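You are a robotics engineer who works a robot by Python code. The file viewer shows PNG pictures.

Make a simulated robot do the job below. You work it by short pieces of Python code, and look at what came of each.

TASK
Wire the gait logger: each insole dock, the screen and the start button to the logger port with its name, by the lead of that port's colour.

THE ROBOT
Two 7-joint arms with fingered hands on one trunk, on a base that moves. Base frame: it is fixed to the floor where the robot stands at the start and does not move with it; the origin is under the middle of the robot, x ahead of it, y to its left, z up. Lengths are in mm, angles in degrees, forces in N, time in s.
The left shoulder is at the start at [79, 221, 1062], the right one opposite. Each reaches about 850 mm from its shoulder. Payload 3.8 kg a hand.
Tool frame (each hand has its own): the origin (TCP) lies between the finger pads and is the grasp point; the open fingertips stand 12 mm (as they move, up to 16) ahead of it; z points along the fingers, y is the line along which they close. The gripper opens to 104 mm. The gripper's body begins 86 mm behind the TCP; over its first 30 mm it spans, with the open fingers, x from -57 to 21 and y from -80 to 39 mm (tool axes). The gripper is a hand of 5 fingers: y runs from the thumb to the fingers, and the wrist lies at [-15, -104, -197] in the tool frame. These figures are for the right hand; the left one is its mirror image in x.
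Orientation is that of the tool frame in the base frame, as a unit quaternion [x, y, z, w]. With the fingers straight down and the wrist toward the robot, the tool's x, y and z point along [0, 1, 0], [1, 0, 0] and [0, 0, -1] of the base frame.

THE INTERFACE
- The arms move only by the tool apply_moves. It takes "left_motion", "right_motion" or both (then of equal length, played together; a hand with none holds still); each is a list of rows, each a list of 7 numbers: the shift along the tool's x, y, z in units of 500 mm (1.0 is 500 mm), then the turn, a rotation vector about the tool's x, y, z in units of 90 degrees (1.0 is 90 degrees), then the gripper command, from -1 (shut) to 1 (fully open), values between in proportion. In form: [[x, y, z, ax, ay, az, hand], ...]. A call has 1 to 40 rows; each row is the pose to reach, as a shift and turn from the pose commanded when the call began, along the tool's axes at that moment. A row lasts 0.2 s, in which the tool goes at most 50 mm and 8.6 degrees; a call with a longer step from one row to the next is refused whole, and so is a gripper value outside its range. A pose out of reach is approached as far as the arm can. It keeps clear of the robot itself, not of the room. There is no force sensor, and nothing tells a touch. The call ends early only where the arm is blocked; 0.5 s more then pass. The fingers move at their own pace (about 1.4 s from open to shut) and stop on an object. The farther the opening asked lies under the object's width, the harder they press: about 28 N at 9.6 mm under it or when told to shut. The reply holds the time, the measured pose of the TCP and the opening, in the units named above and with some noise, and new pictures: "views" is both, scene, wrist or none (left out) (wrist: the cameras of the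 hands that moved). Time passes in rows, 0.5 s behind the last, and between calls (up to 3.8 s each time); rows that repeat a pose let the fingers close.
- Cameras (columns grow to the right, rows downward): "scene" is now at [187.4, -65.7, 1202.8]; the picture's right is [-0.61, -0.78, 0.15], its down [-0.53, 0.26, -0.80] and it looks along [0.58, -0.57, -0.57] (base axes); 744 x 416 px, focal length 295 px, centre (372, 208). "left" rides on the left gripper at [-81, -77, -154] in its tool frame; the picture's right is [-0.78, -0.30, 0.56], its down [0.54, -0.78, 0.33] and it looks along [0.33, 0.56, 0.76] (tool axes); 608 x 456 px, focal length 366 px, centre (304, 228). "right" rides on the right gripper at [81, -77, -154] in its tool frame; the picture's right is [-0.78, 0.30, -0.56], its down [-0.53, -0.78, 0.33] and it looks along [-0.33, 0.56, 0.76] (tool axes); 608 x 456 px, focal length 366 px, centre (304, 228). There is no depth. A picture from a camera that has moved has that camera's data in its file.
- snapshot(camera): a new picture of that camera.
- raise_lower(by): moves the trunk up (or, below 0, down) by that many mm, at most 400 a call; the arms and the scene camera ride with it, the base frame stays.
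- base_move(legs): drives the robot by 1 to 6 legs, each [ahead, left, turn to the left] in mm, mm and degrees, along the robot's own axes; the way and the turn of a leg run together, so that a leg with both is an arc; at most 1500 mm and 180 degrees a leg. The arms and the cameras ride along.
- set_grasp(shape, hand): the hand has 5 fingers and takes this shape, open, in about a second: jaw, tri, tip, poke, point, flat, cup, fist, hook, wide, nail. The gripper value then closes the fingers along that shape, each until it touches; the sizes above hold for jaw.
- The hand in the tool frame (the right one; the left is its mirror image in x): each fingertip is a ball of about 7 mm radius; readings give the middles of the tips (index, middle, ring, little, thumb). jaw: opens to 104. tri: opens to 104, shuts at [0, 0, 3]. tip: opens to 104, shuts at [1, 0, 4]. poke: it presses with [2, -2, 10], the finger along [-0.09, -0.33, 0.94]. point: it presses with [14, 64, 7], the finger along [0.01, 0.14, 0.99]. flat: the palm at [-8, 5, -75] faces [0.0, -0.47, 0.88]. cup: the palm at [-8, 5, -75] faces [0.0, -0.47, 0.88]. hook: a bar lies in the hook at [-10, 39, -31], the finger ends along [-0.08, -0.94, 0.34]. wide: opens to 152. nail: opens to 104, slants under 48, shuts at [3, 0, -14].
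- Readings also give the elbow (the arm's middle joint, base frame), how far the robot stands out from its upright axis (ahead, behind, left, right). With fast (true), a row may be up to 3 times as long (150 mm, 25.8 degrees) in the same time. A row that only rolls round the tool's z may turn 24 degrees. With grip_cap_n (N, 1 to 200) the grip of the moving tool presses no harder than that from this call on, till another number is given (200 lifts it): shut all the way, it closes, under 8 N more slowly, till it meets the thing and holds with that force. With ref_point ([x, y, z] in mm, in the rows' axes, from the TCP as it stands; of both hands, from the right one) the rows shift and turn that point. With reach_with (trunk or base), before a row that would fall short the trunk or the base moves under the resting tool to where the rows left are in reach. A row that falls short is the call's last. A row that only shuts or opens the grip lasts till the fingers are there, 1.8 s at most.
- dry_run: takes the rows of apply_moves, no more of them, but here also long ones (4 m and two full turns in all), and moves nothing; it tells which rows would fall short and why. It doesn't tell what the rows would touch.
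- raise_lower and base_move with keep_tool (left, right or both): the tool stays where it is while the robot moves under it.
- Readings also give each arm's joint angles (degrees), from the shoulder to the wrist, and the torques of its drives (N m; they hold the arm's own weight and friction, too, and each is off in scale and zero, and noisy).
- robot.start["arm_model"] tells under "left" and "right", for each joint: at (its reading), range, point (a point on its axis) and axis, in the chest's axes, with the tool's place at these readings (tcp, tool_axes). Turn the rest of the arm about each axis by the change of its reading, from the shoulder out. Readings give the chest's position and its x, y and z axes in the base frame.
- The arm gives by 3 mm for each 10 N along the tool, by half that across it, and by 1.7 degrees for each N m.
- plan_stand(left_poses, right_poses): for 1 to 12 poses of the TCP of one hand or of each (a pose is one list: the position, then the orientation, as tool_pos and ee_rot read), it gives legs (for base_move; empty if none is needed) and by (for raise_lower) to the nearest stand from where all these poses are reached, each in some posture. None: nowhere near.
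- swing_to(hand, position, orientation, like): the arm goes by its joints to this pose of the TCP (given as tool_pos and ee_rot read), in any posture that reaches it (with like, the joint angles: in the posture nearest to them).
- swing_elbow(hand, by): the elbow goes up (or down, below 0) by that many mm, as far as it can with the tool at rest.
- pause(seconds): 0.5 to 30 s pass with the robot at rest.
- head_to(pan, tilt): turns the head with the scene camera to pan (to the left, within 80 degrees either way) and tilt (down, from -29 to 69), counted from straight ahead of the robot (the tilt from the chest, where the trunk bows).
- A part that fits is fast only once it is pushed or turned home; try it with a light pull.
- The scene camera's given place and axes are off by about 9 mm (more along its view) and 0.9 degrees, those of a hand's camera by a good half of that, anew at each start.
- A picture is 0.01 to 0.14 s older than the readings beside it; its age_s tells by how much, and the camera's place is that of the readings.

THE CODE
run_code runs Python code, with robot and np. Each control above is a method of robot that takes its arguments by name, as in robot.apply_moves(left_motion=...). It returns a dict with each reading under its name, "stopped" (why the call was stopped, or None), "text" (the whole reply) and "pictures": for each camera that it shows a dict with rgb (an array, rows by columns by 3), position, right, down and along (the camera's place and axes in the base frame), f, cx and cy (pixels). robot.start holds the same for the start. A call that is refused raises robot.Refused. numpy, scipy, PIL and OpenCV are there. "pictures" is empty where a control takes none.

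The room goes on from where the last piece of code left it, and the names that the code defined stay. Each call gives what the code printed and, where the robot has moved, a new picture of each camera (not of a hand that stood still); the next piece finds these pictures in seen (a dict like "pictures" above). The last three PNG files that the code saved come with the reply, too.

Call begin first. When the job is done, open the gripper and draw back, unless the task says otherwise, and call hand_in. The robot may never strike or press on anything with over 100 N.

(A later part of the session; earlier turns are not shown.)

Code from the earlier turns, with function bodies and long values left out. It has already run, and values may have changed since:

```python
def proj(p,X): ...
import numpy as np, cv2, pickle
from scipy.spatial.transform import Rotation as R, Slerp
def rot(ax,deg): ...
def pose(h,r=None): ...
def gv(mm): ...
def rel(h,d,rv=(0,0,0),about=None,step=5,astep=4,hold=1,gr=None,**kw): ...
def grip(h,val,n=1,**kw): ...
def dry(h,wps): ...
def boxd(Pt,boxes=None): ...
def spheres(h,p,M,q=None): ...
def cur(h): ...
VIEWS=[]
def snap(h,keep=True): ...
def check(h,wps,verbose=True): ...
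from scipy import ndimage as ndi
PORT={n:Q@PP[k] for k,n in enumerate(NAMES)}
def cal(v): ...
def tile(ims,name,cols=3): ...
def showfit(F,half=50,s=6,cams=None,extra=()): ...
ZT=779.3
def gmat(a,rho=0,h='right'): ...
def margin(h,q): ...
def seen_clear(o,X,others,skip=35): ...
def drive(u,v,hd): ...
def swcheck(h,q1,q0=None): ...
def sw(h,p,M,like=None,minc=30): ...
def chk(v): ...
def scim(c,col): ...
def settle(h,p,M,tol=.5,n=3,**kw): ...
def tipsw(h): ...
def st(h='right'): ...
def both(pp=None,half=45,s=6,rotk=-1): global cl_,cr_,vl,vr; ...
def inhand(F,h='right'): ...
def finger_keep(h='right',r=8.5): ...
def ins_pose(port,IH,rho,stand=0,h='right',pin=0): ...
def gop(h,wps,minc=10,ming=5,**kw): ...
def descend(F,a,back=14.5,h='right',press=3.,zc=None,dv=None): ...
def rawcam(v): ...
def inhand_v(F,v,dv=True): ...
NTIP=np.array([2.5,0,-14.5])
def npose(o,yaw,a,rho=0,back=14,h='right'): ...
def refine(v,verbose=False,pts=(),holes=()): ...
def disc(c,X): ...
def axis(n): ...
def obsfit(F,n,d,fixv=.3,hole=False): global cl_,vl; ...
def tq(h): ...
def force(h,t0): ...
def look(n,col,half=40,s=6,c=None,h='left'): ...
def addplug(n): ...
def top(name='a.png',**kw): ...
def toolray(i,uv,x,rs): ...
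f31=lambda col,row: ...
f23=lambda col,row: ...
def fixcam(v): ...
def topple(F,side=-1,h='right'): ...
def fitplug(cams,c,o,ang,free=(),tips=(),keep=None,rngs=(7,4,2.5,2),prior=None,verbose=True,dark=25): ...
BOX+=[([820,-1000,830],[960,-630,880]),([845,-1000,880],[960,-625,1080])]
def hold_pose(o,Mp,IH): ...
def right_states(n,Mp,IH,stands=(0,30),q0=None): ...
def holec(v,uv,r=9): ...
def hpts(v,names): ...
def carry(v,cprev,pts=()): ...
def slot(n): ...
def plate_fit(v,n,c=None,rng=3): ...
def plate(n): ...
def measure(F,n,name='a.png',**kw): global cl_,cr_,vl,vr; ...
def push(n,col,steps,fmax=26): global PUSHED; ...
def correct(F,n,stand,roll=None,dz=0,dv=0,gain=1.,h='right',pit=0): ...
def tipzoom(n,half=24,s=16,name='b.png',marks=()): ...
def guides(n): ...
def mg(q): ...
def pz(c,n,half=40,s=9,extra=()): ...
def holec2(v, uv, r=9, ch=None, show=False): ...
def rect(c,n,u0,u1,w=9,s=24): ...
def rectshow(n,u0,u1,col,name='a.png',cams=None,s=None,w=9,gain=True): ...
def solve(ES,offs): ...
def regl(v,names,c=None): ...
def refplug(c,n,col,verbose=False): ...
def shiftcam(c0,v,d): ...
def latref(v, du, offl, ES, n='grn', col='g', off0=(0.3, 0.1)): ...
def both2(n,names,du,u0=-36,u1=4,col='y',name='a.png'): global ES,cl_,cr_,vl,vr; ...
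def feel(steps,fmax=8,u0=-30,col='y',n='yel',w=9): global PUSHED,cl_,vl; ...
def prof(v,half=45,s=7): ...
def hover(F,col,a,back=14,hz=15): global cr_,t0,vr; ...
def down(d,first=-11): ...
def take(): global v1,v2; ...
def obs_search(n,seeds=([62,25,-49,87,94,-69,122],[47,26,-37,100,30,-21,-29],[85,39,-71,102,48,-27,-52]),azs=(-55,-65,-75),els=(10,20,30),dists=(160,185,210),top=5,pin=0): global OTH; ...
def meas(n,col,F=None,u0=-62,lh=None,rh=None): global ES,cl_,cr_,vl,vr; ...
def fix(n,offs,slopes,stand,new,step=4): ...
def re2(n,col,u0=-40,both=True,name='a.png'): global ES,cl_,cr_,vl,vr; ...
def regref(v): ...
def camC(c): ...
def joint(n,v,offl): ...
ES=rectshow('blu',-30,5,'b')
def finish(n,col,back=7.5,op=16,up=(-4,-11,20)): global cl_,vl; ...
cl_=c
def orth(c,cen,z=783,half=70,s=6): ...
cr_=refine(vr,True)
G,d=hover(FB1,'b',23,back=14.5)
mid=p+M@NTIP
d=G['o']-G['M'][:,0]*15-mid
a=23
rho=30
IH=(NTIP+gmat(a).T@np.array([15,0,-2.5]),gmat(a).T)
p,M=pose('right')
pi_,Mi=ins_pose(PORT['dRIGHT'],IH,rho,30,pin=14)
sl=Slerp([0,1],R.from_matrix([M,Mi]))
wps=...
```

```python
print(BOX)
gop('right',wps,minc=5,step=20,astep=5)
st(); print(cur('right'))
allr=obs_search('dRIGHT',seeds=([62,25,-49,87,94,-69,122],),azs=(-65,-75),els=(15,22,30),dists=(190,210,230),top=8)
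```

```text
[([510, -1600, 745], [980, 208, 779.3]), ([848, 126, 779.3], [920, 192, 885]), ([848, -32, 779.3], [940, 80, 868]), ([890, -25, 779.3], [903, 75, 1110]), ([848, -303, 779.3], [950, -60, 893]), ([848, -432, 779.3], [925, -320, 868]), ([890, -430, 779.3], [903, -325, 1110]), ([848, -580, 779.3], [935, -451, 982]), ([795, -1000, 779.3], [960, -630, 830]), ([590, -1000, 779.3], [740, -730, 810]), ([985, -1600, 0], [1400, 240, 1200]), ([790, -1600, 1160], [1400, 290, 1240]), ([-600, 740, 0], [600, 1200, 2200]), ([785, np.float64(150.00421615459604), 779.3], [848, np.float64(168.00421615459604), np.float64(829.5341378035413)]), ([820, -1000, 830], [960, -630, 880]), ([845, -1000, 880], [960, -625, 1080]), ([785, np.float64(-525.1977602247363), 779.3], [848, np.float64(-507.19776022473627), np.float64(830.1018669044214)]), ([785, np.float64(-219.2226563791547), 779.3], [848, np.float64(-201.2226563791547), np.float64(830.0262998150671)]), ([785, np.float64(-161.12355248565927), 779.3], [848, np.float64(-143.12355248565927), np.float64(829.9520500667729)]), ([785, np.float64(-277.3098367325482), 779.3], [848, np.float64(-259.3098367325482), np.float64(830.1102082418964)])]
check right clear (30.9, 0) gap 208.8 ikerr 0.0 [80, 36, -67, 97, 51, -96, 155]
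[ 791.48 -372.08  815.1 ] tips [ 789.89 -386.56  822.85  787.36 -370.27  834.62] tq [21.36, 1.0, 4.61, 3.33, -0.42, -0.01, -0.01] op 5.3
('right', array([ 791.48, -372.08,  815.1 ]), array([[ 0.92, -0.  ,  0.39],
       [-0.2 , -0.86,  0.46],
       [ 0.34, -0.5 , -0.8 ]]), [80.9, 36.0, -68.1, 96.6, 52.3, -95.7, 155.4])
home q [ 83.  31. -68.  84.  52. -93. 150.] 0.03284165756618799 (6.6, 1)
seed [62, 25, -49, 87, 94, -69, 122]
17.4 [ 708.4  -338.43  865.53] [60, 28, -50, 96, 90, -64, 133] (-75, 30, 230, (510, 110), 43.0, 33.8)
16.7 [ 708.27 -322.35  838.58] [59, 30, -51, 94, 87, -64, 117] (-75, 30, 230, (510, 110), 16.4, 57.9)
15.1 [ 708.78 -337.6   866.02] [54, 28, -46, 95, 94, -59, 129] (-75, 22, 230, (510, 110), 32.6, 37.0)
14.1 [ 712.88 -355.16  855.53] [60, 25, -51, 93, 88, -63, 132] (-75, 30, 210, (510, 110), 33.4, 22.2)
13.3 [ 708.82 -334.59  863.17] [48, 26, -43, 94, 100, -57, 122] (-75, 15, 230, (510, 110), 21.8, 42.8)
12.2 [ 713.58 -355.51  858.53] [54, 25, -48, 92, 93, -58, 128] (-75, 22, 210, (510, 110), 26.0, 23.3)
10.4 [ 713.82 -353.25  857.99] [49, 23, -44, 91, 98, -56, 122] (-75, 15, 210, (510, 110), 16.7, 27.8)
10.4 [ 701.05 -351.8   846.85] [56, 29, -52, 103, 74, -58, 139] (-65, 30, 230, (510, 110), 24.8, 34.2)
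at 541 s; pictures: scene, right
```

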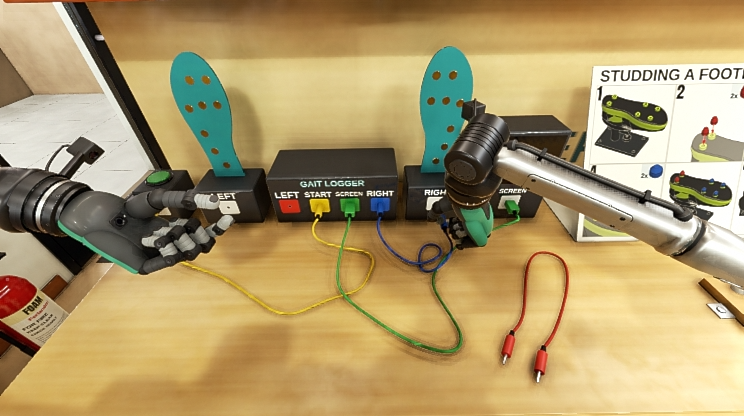

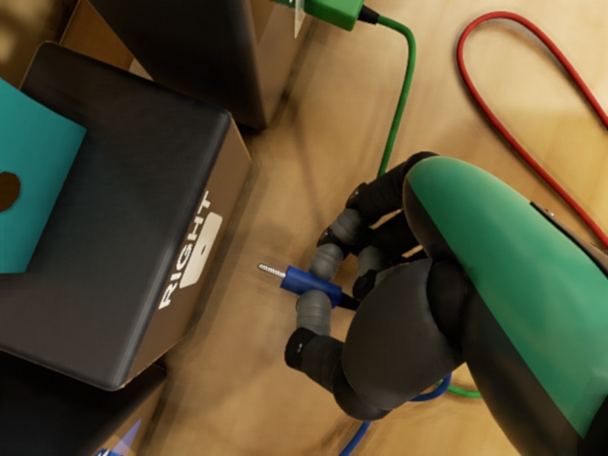

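```python
_,plo,Mlo,qlo,info=allr[0][2]; print(info)
gop('left',[(plo+[-40,120,60],Mlo),(plo,Mlo)],minc=15,ming=15,step=30)
print(cur('left'))
F=meas('dRIGHT','b')
```

```text
(-75, 22, 230, (510, 110), 32.6, 37.0)
check left clear (32.6, 15) gap 37.0 ikerr 0.0 [64, 34, -60, 95, 106, -49, 127]
('left', array([ 710.78, -337.58,  866.3 ]), array([[-1.  , -0.02,  0.02],
       [-0.01, -0.19, -0.98],
       [ 0.03, -0.98,  0.19]]), [64.2, 34.0, -60.7, 94.5, 106.5, -49.7, 126.2])
plate dRIGHT 64 shift [-0.1   0.19  0.27]
plate dRIGHT 64 shift [-0.15 -0.08  0.57]
fit b o [ 805.41 -378.9   825.38] ang [-2.52  3.01  0.  ] n [43, 50] med 0.2 sd [0.09 0.12 0.19 0.52 0.7  0.  ]
tip rel [-28.62  -3.28   2.03]
at 543 s; pictures: scene, left, a.png, b.png
```

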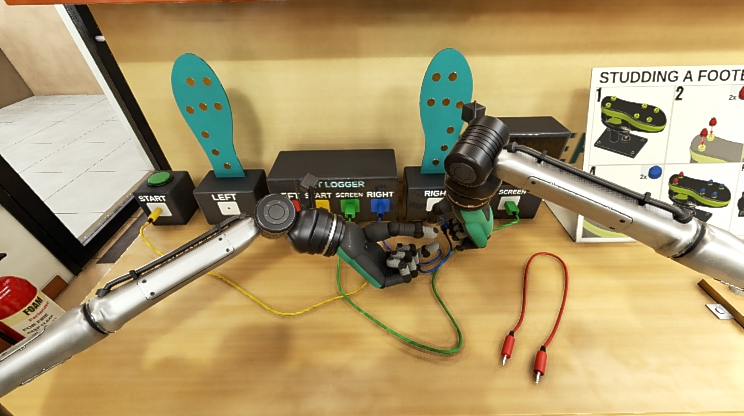

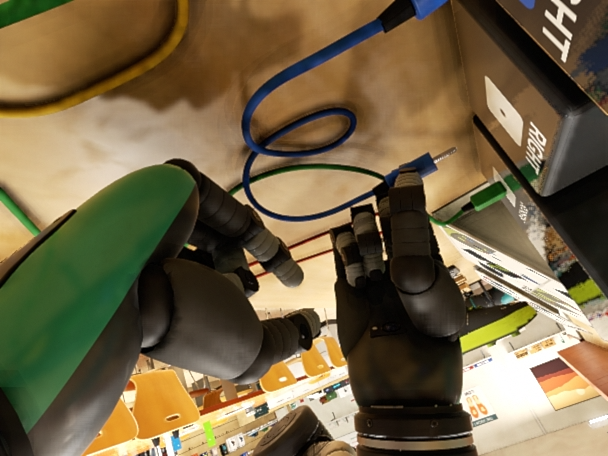

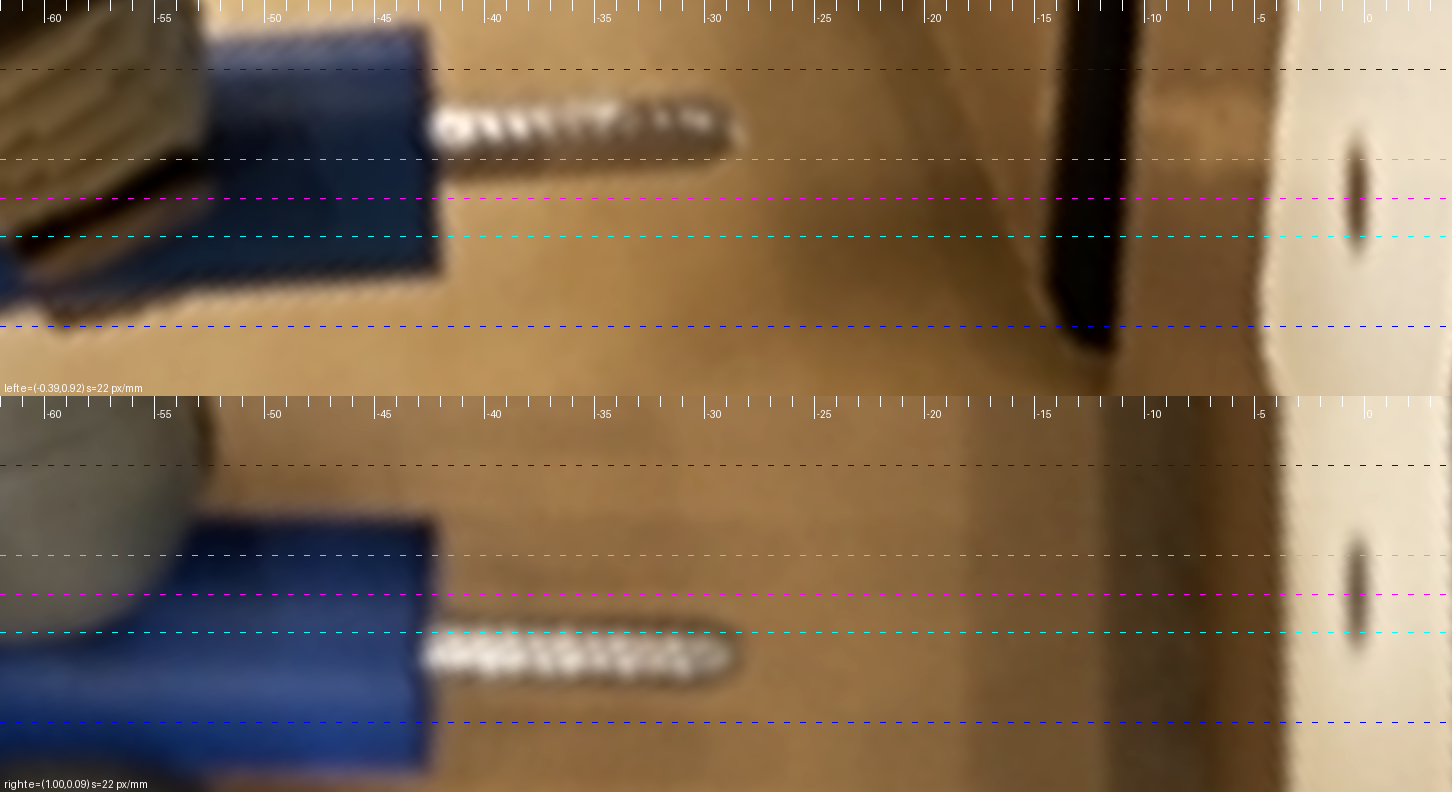

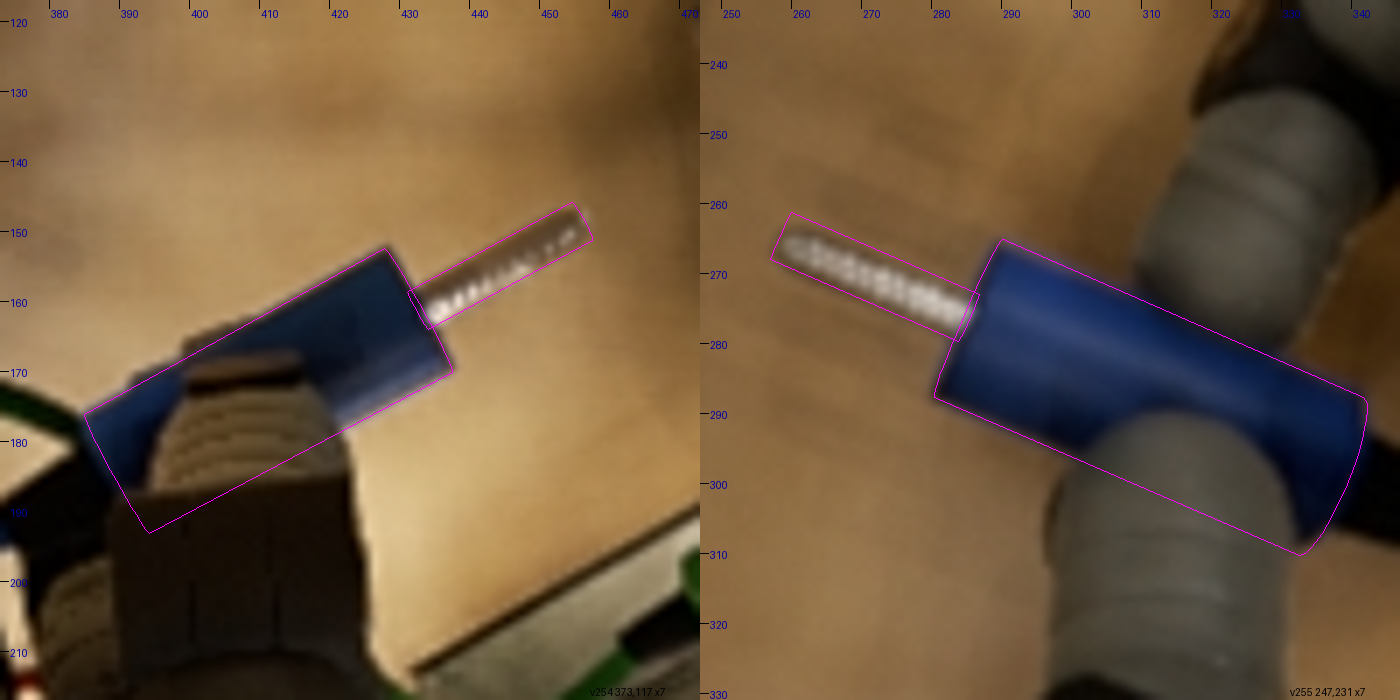

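```python
CR0=dict(cr_); o_=solve(ES,[3.0,-2.7]); XC=camC(CR0).T@(PORT['dRIGHT']+[-28.4,o_[0],o_[1]]-CR0['position'])
fix('dRIGHT',[3.0,-2.7],[2.0,-1.2],28.4,8)
re2('dRIGHT','b'); st()
tile([pz(cr_,'dRIGHT',half=60,s=6)],'b.png',cols=1)
print((cr_['position']+camC(cr_)@XC-PORT['dRIGHT']).round(2))
```

```text
offset v,z [-2.89  2.03] yaw,pit [-1.3  1.6]
plate dRIGHT 31 shift [ 0.99 -0.53 -0.02]
[ 812.17 -370.    813.6 ] tips [ 811.55 -384.07  821.18  808.53 -368.32  833.23] tq [21.3, 0.98, 4.54, 2.73, -0.36, 0.19, -0.08] op 4.6
[-6.79  0.4  -1.02]
at 545 s; pictures: scene, right, a.png, b.png
```

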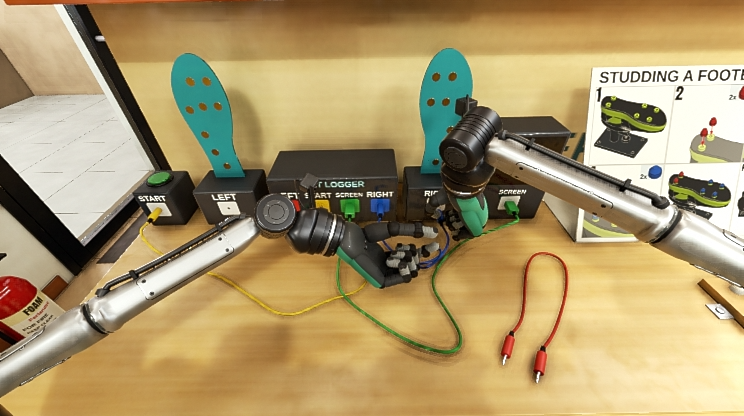

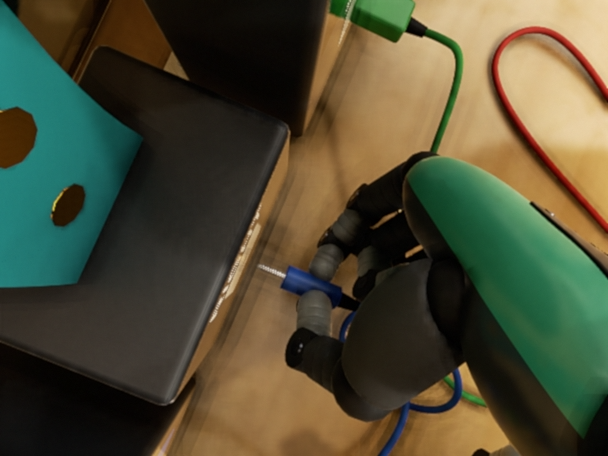

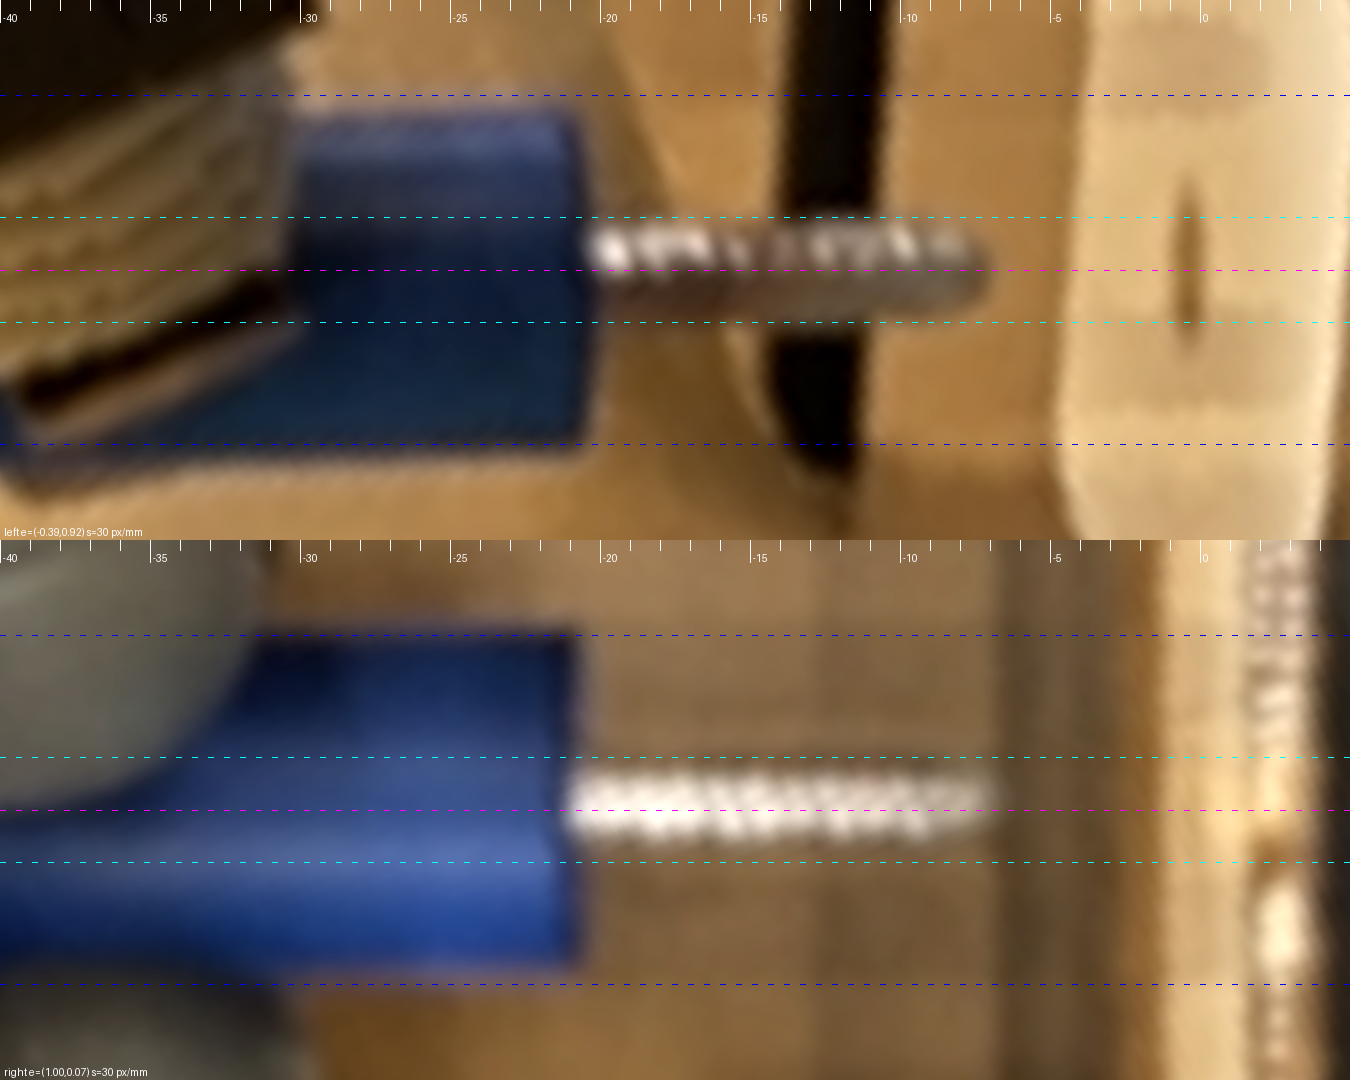

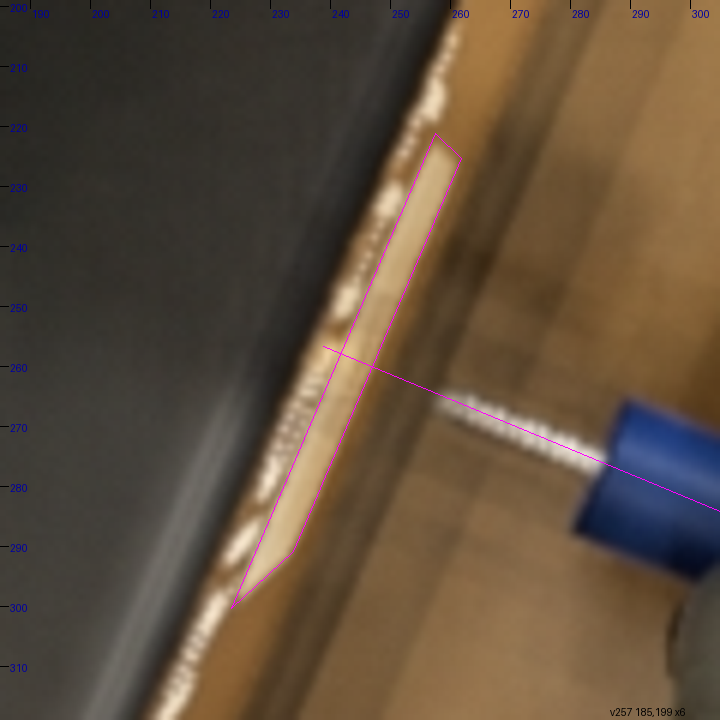

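```python
rel('right',[4.3,-0.3,0],step=2,hold=2)
re2('dRIGHT','b',u0=-30); st()
tile([pz(cr_,'dRIGHT',half=60,s=6)],'b.png',cols=1)
```

```text
plate dRIGHT 27 shift [ 0.26 -0.26 -0.03]
[ 813.61 -369.6   813.9 ] tips [ 813.   -383.66  821.48  809.98 -367.92  833.53] tq [21.51, -0.1, 4.56, 2.68, -0.4, 0.12, -0.01] op 4.6
at 547 s; pictures: scene, right, a.png, b.png
```

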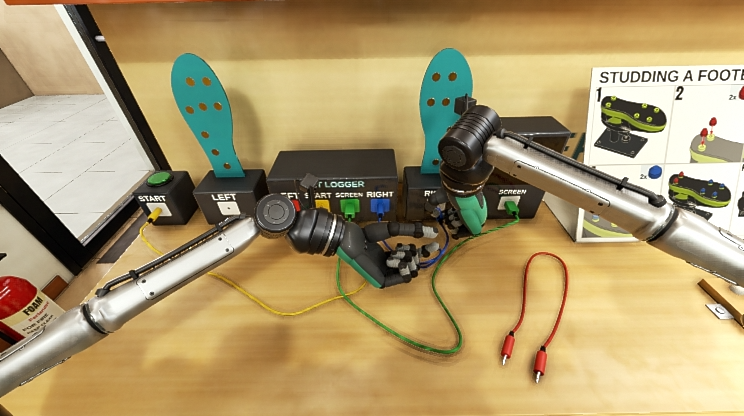

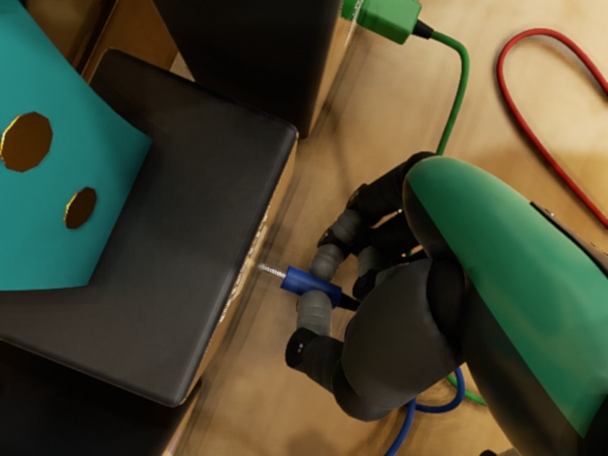

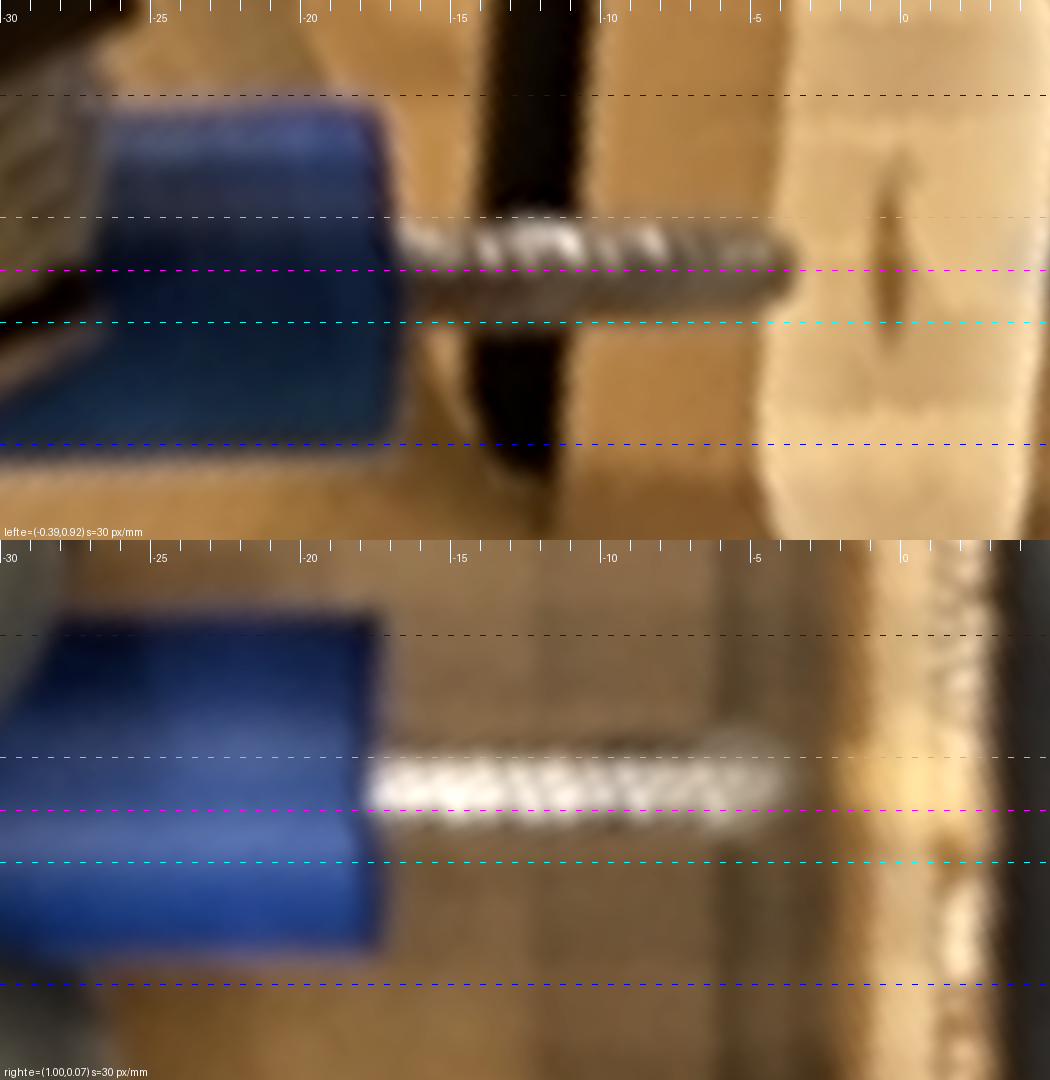

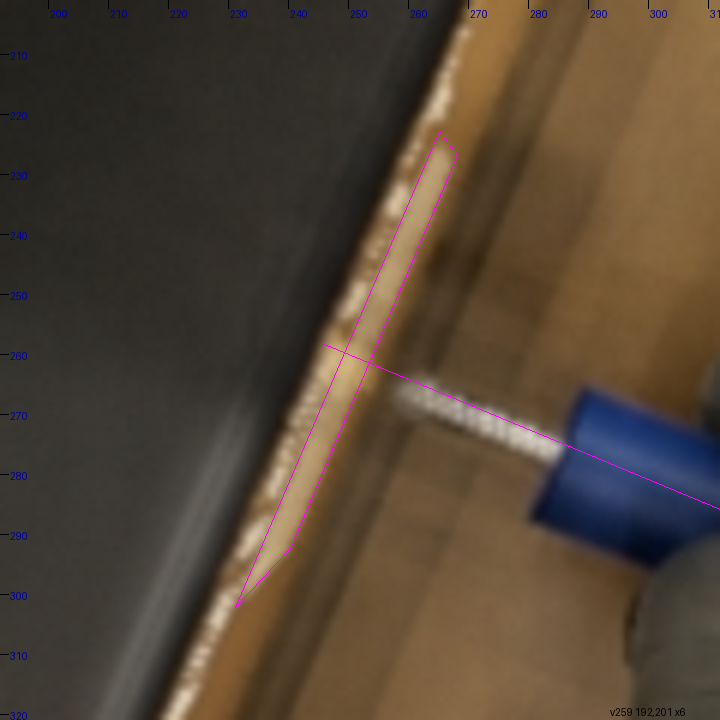

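```python
def ends(c,n):
    ws=np.arange(-26,26.01,.1); out=[]
    for dz in (-6,0,6):
        Pw=PORT[n]+np.c_[np.full(len(ws),-.2),ws,np.full(len(ws),dz)]; uv=proj(c,Pw)
        pr=ndi.map_coordinates(c['rgb'][...,2].astype(float),[uv[:,1]-.5,uv[:,0]-.5],order=1); e=[]
        for sg in (-1,1):
            ins=pr[(sg*ws>14)&(sg*ws<16.5)].mean(); ou=pr[(sg*ws>21.5)&(sg*ws<24)].mean(); m=(sg*ws>=16.5)&(sg*ws<=21.5)
            e.append(sg*(16.5+.1*np.clip((pr[m]-ou)/(ins-ou),0,1).sum()))
        out.append(np.round(e+[np.mean(e)],2).tolist())
    return out
print(ends(CR0,'dRIGHT')); print(ends(plate_fit(VIEWS[257],'dRIGHT',cal(VIEWS[257])),'dRIGHT')); print(ends(cr_,'dRIGHT'))
```

```text
[[-18.27, 18.13, -0.07], [-18.3, 18.23, -0.03], [-18.29, 18.26, -0.02]]
plate dRIGHT 31 shift [ 0.99 -0.53 -0.02]
[[-17.4, 18.36, 0.48], [-17.49, 18.15, 0.33], [-17.54, 18.08, 0.27]]
[[-17.39, 18.25, 0.43], [-17.45, 18.15, 0.35], [-17.42, 18.15, 0.37]]
at 547 s; pictures: none, as the robot has not moved
```

```python
t0=tq('right'); PUSHED=np.zeros(3)
feel([[1.5,-0.6,-0.2],[2,0,0],[2,0,0],[2,0,0],[2,0,0.1]],fmax=6,col='b',n='dRIGHT')
```

```text
[ 1.5 -0.6 -0.2] [-0.2  0.1  0.7] [ 816.3 -369.3  813.2] op 4.6
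[ 3.5 -0.6 -0.2] [-0.4  0.1  0.9] [ 820.2 -370.3  812.7] op 4.6
[ 5.5 -0.6 -0.2] [-0.5 -0.1  1.2] [ 820.6 -370.2  813.1] op 4.6
[ 7.5 -0.6 -0.2] [0.9 0.9 1.7] [ 822.  -371.   813.6] op 4.9
[ 9.5 -0.6 -0.1] [2.9 2.4 2.9] [ 823.5 -370.9  813.4] op 4.8
at 550 s; pictures: scene, right, a.png
```

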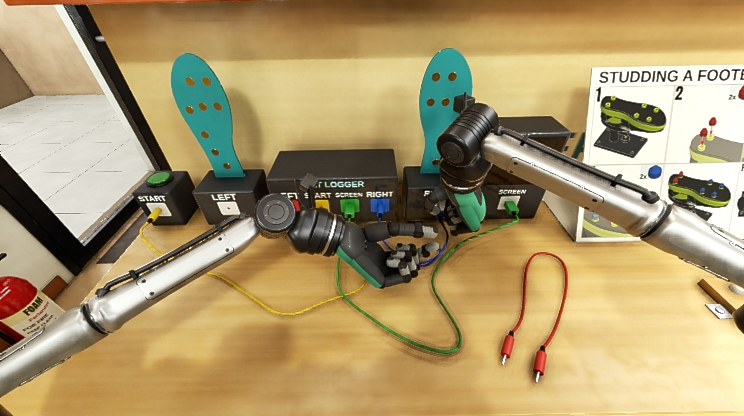

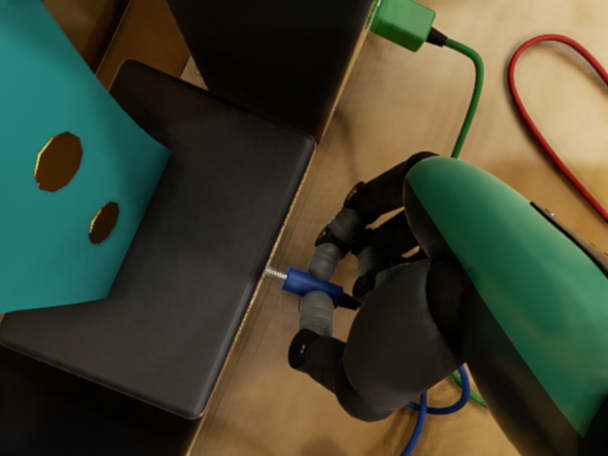

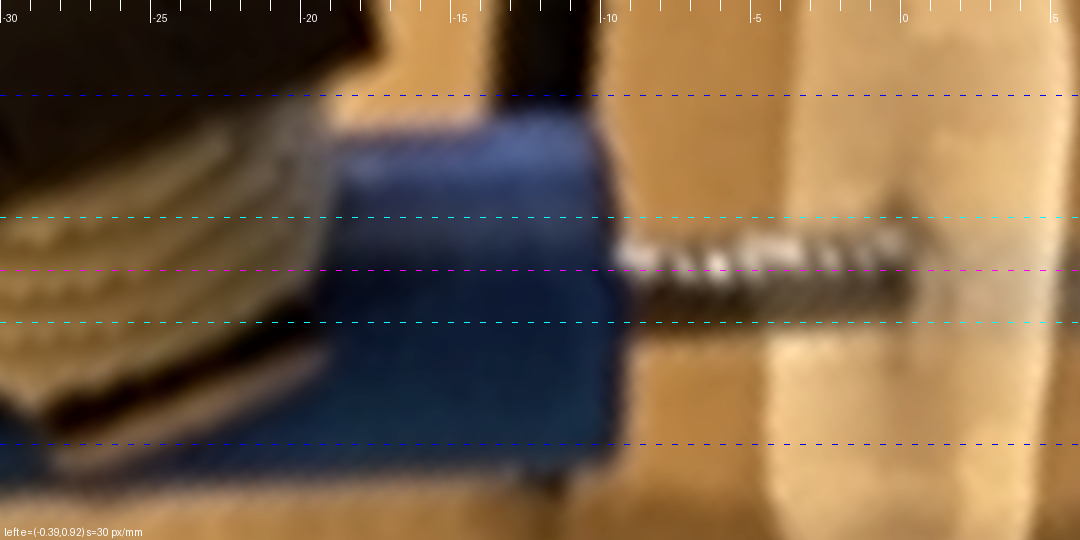

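```python
grip('right',-1,n=1,grip_cap_n=24)
feel([[2,0,0.5],[2,0,0.4],[2,0,0.2],[2,0,0.2],[2,0,0.2],[2,0,0.1]],fmax=17,col='b',n='dRIGHT')
```

```text
[11.5 -0.6  0.4] [3.1 1.6 3. ] [ 825.5 -369.7  814.8] op 4.5
[13.5 -0.6  0.8] [3.3 0.6 3. ] [ 827.4 -370.8  814.3] op 4.5
[15.5 -0.6  1. ] [7.5 2.3 3.5] [ 828.  -371.7  813.7] op 4.5
[17.5 -0.6  1.2] [10.5  2.1  2.3] [ 829.2 -370.6  813.7] op 4.4
[19.5 -0.6  1.4] [12.3  2.2  2.1] [ 831.1 -369.   816.2] op 4.6
[21.5 -0.6  1.5] [9.6 1.9 2. ] [ 834.1 -369.3  814.6] op 4.5
at 555 s; pictures: scene, right, a.png
```

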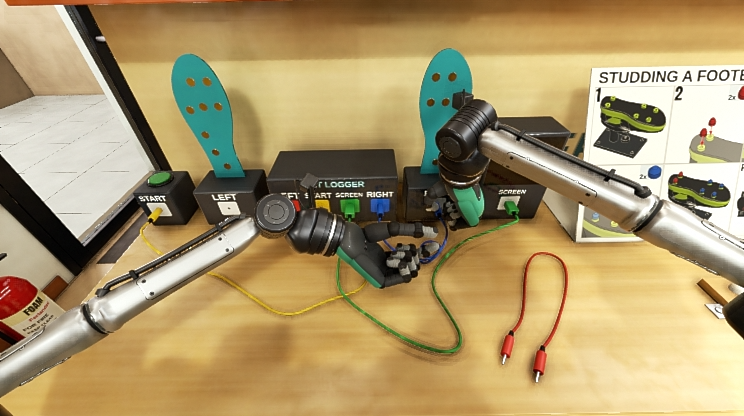

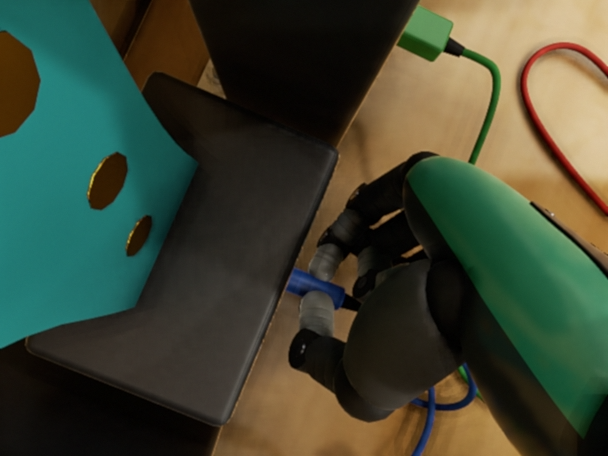

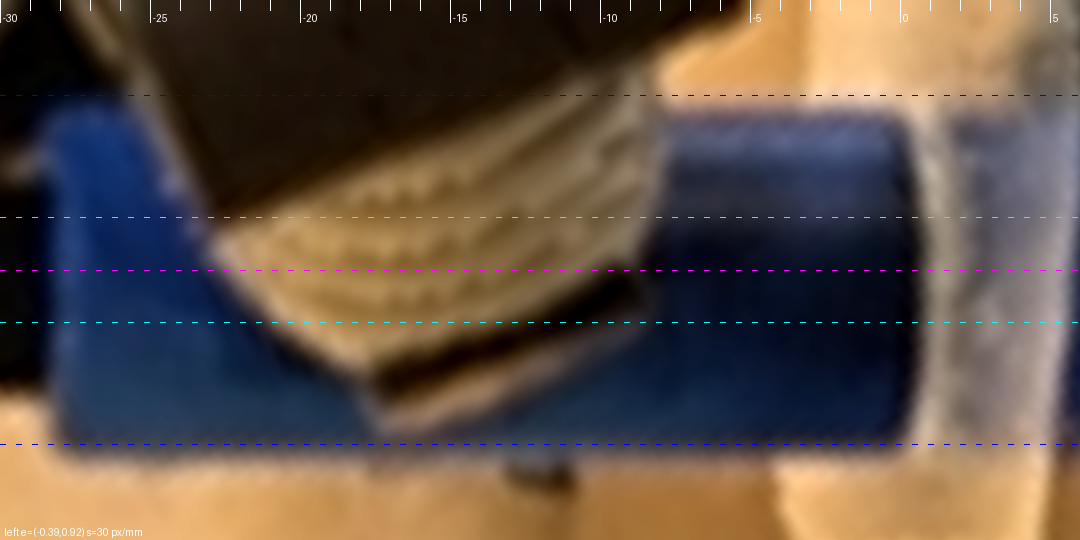

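```python
feel([[1.5,0,0],[1.5,0,0],[1.5,0,0],[1.5,0,0],[1.5,0,0]],fmax=17.5,col='b',n='dRIGHT')
finish('dRIGHT','b',back=8.5)
```

```text
[23.  -0.6  1.5] [12.6  2.4  1.8] [ 834.2 -369.3  813.7] op 4.6
[24.5 -0.6  1.5] [15.4  3.1  1.9] [ 834.3 -369.2  813.7] op 4.6
[26.  -0.6  1.5] [16.8  3.1  2.5] [ 834.7 -369.2  813.8] op 4.4
[27.5 -0.6  1.5] [19.3  3.   2.3] [ 834.4 -370.9  815.3] op 4.5
unloaded [1.11 0.56 3.24]
pull [-2.05  0.44  1.16]
pull [-5.57 -0.19  1.69]
press [6.96 1.54 1.85]
rest [1.75 2.8  0.24]
[ 834.37 -370.15  814.7 ] tips [ 832.76 -391.27  818.68  830.95 -363.9   836.62] tq [22.65, 0.53, 4.35, 3.12, -0.33, 0.08, -0.04] op 17.1
open [-1.07 -0.38  1.33]
at 563 s; pictures: scene, right, a.png, b.png
```

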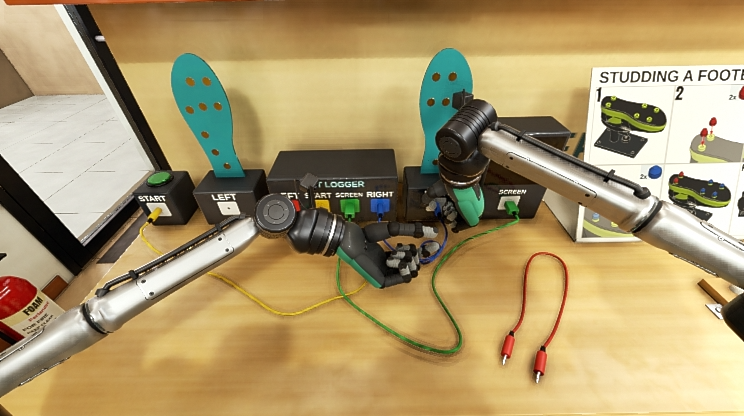

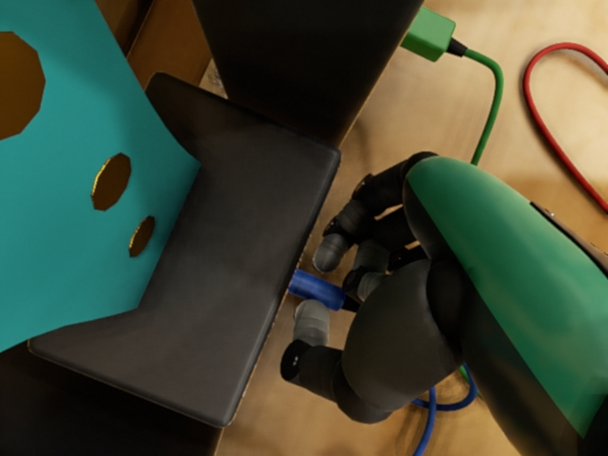

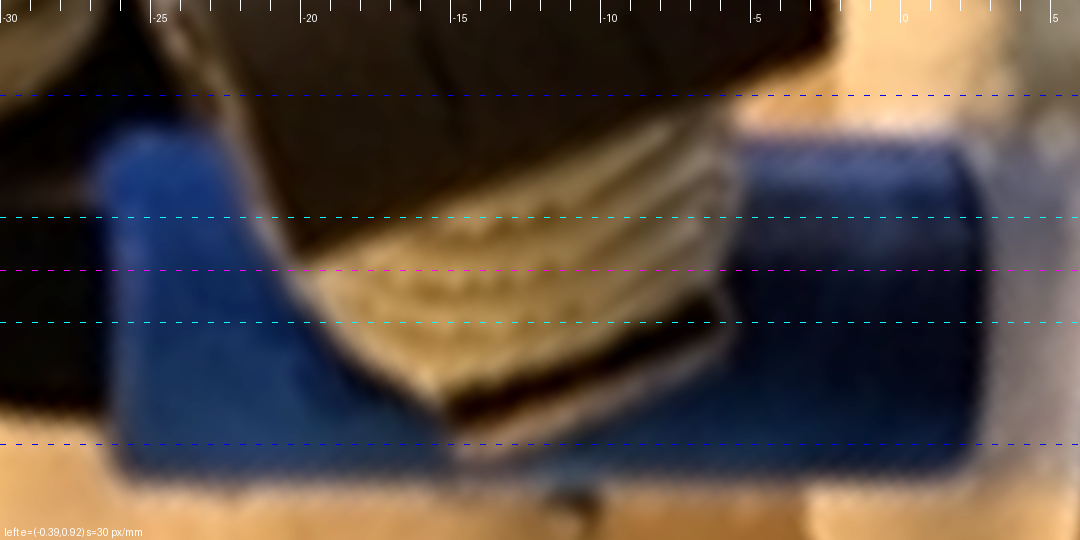

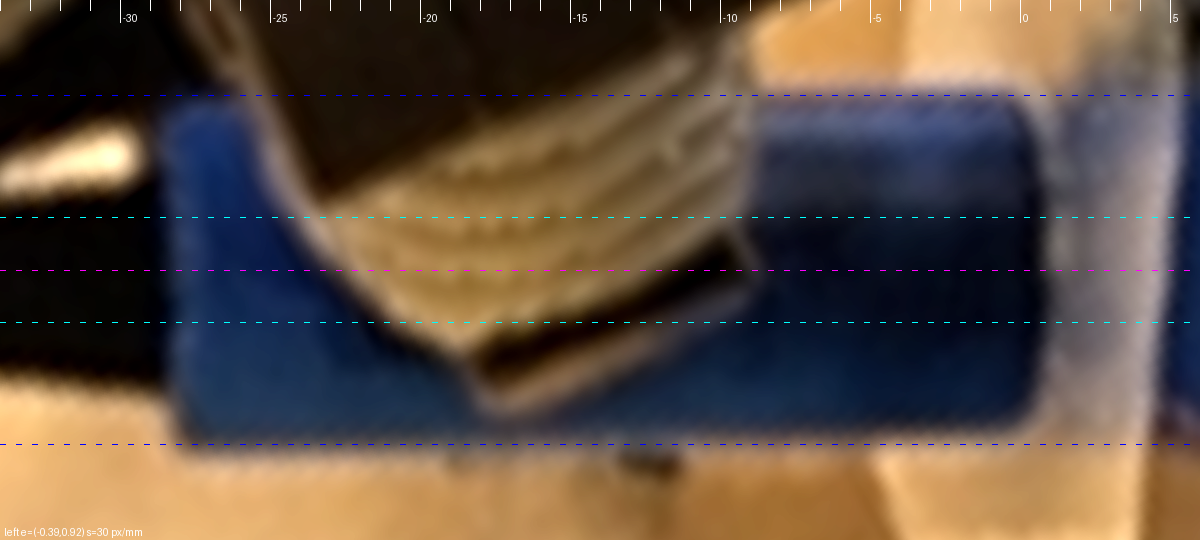

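```python
rel('right',[-4,-11,20],step=6); print(force('right',t0))
rel('right',[-18,-18,35],step=12)
addplug('dRIGHT')
vl=snap('left'); c=dict(cl_); c['rgb']=vl['rgb']; cl_=c; rectshow('dRIGHT',-42,6,'b',cams=[cl_],name='b.png')
_,pl,Ml,ql=cur('left')
gop('left',[(pl+[-30,60,50],Ml),(np.array([670,-40,980.]),Ml)],minc=15)
_,p,M,q=cur('right')
gop('right',[(p+[-40,-10,20],M),(np.array([690,-520,960.]),rot([0,0,1],70)@M)],minc=4)
top()
```

```text
[-0.64 -0.09  0.5 ]
check left clear (45.4, 15) gap 104.3 ikerr 0.0 [53, 76, -35, 100, 141, -76, 106]
check right clear (25.5, 15) gap 334.1 ikerr 0.0 [88, 68, -53, 102, 92, -94, 64]
at 571 s; pictures: scene, right, left, b.png, a.png
```

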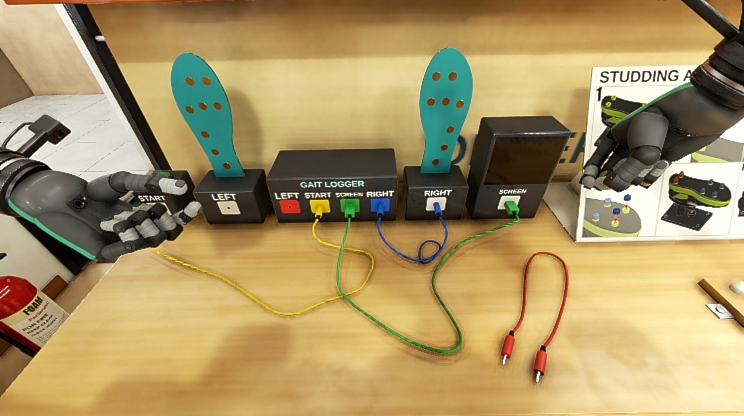

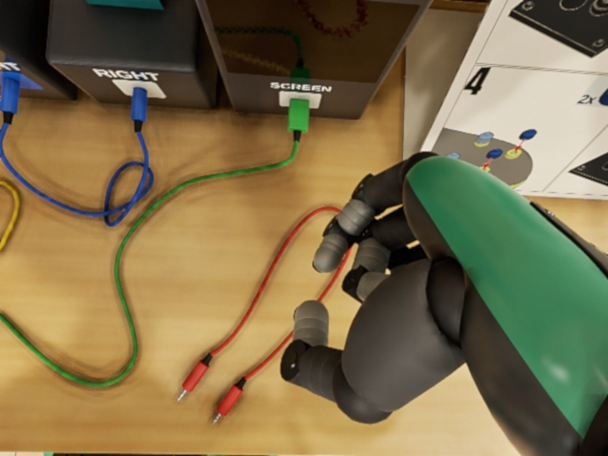

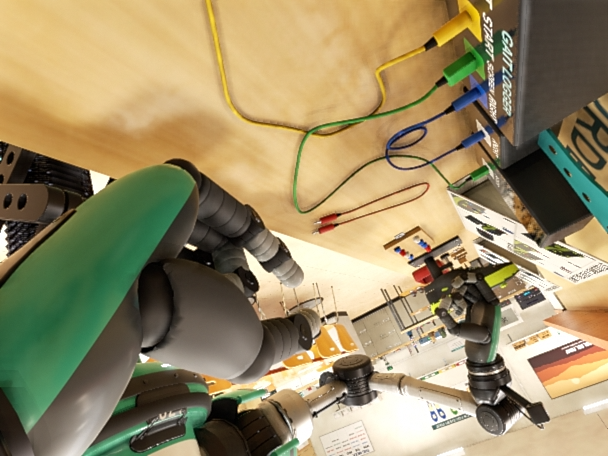

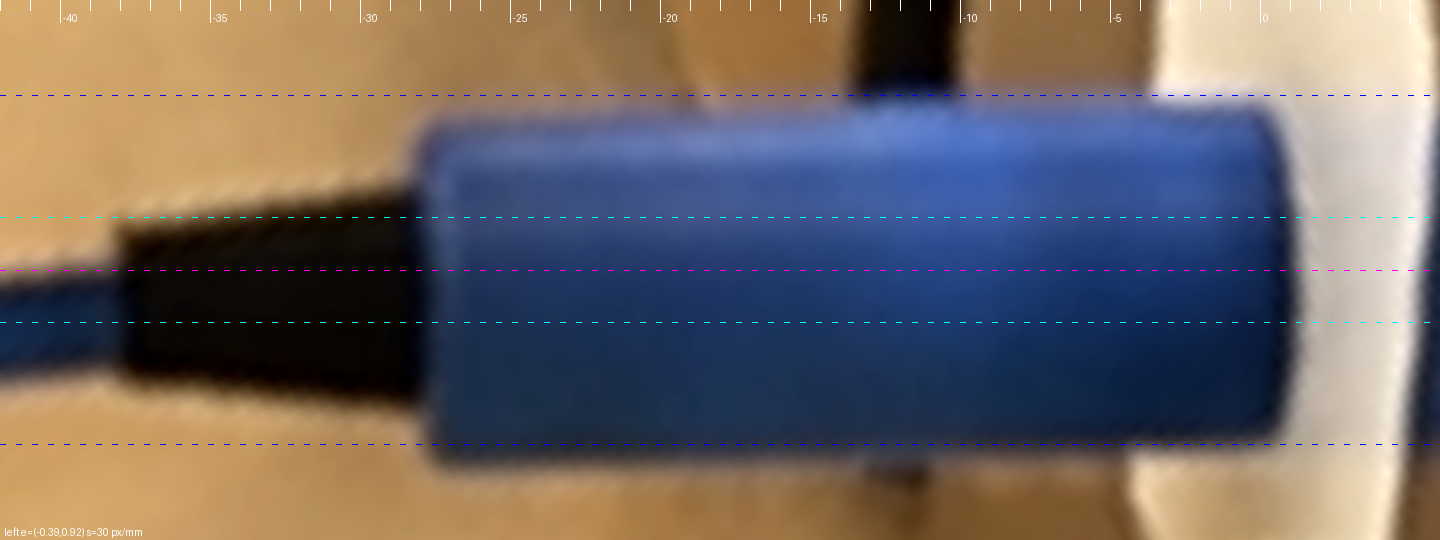

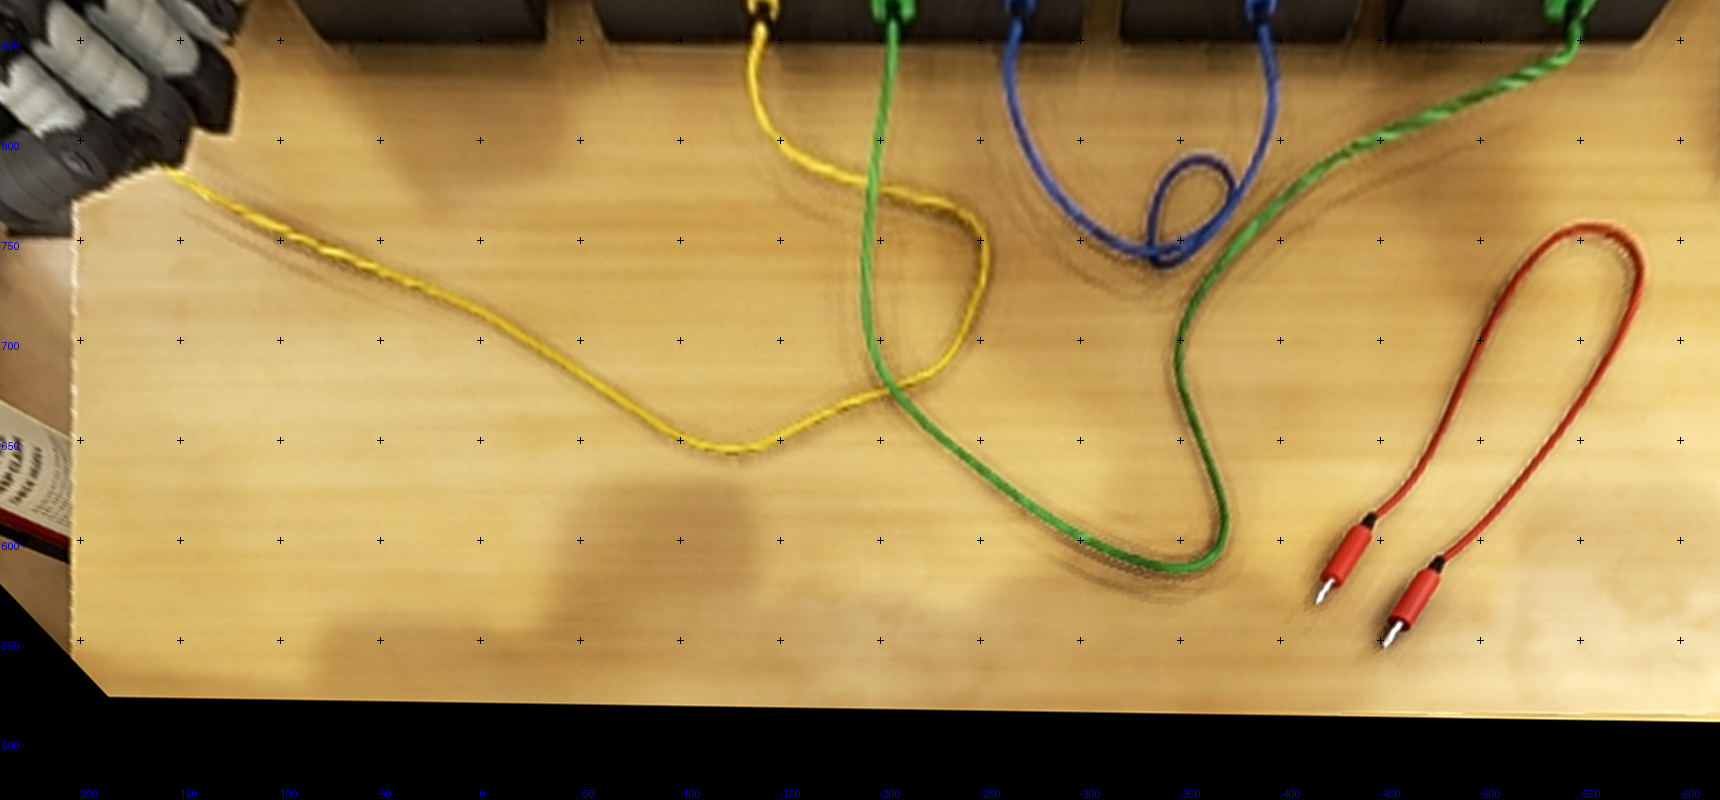

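```python
_,p,M,q=cur('right')
drive(120,-270,0)
oR1=np.array([578,-425,785.1]); oR2=np.array([557,-458,785.1])
pp_,Mp_=npose(np.r_[oR2[:2],ZT+8],147,22,back=14)
grip('right',gv(62),n=1)
gop('right',[(pp_+[35,-15,70],Mp_)])
print(cur('right'))
vr=snap('right'); cr_=refine(vr,True)
FR1=fitplug([cr_],'r',oR1,[147,0,0],prior=[20,20,.05,30,.1,1],keep=finger_keep(),rngs=(12,7,4,2.5,2))
FR2=fitplug([cr_],'r',oR2,[147,0,0],prior=[20,20,.05,30,.1,1],keep=finger_keep(),rngs=(12,7,4,2.5,2))
tile(showfit(FR1,half=60,s=6)+showfit(FR2,half=60,s=6),'a.png',cols=2); st()
```

```text
base [ 123.2  -269.82   -0.34]
check right clear (68.3, 0) gap 402.0 ikerr 0.0 [64, 66, -48, 102, 111, -73, -24]
('right', array([ 602.57, -477.88,  843.5 ]), array([[-0.78,  0.54, -0.31],
       [ 0.51,  0.84,  0.2 ],
       [ 0.37, -0.  , -0.93]]), [62.8, 65.0, -47.1, 101.6, 109.6, -72.9, -23.6])
view 266 right [] 0 [0. 0. 0. 0. 0. 0.]
fit r o [ 577.97 -422.55  785.1 ] ang [146.99  -0.01  -0.  ] n [75] med 0.09 sd [0.17 0.18 0.05 0.64 0.1  0.  ]
fit r o [ 556.4  -456.08  785.1 ] ang [147.22  -0.01  -0.  ] n [82] med 0.09 sd [0.15 0.15 0.05 0.51 0.1  0.  ]
[ 602.57 -477.88  843.5 ] tips [ 624.23 -447.34  847.05  582.94 -511.27  847.27] tq [15.3, 5.97, 5.01, 2.75, 0.53, 0.69, -0.07] op 61.6
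at 576 s; pictures: scene, right, left, a.png
```

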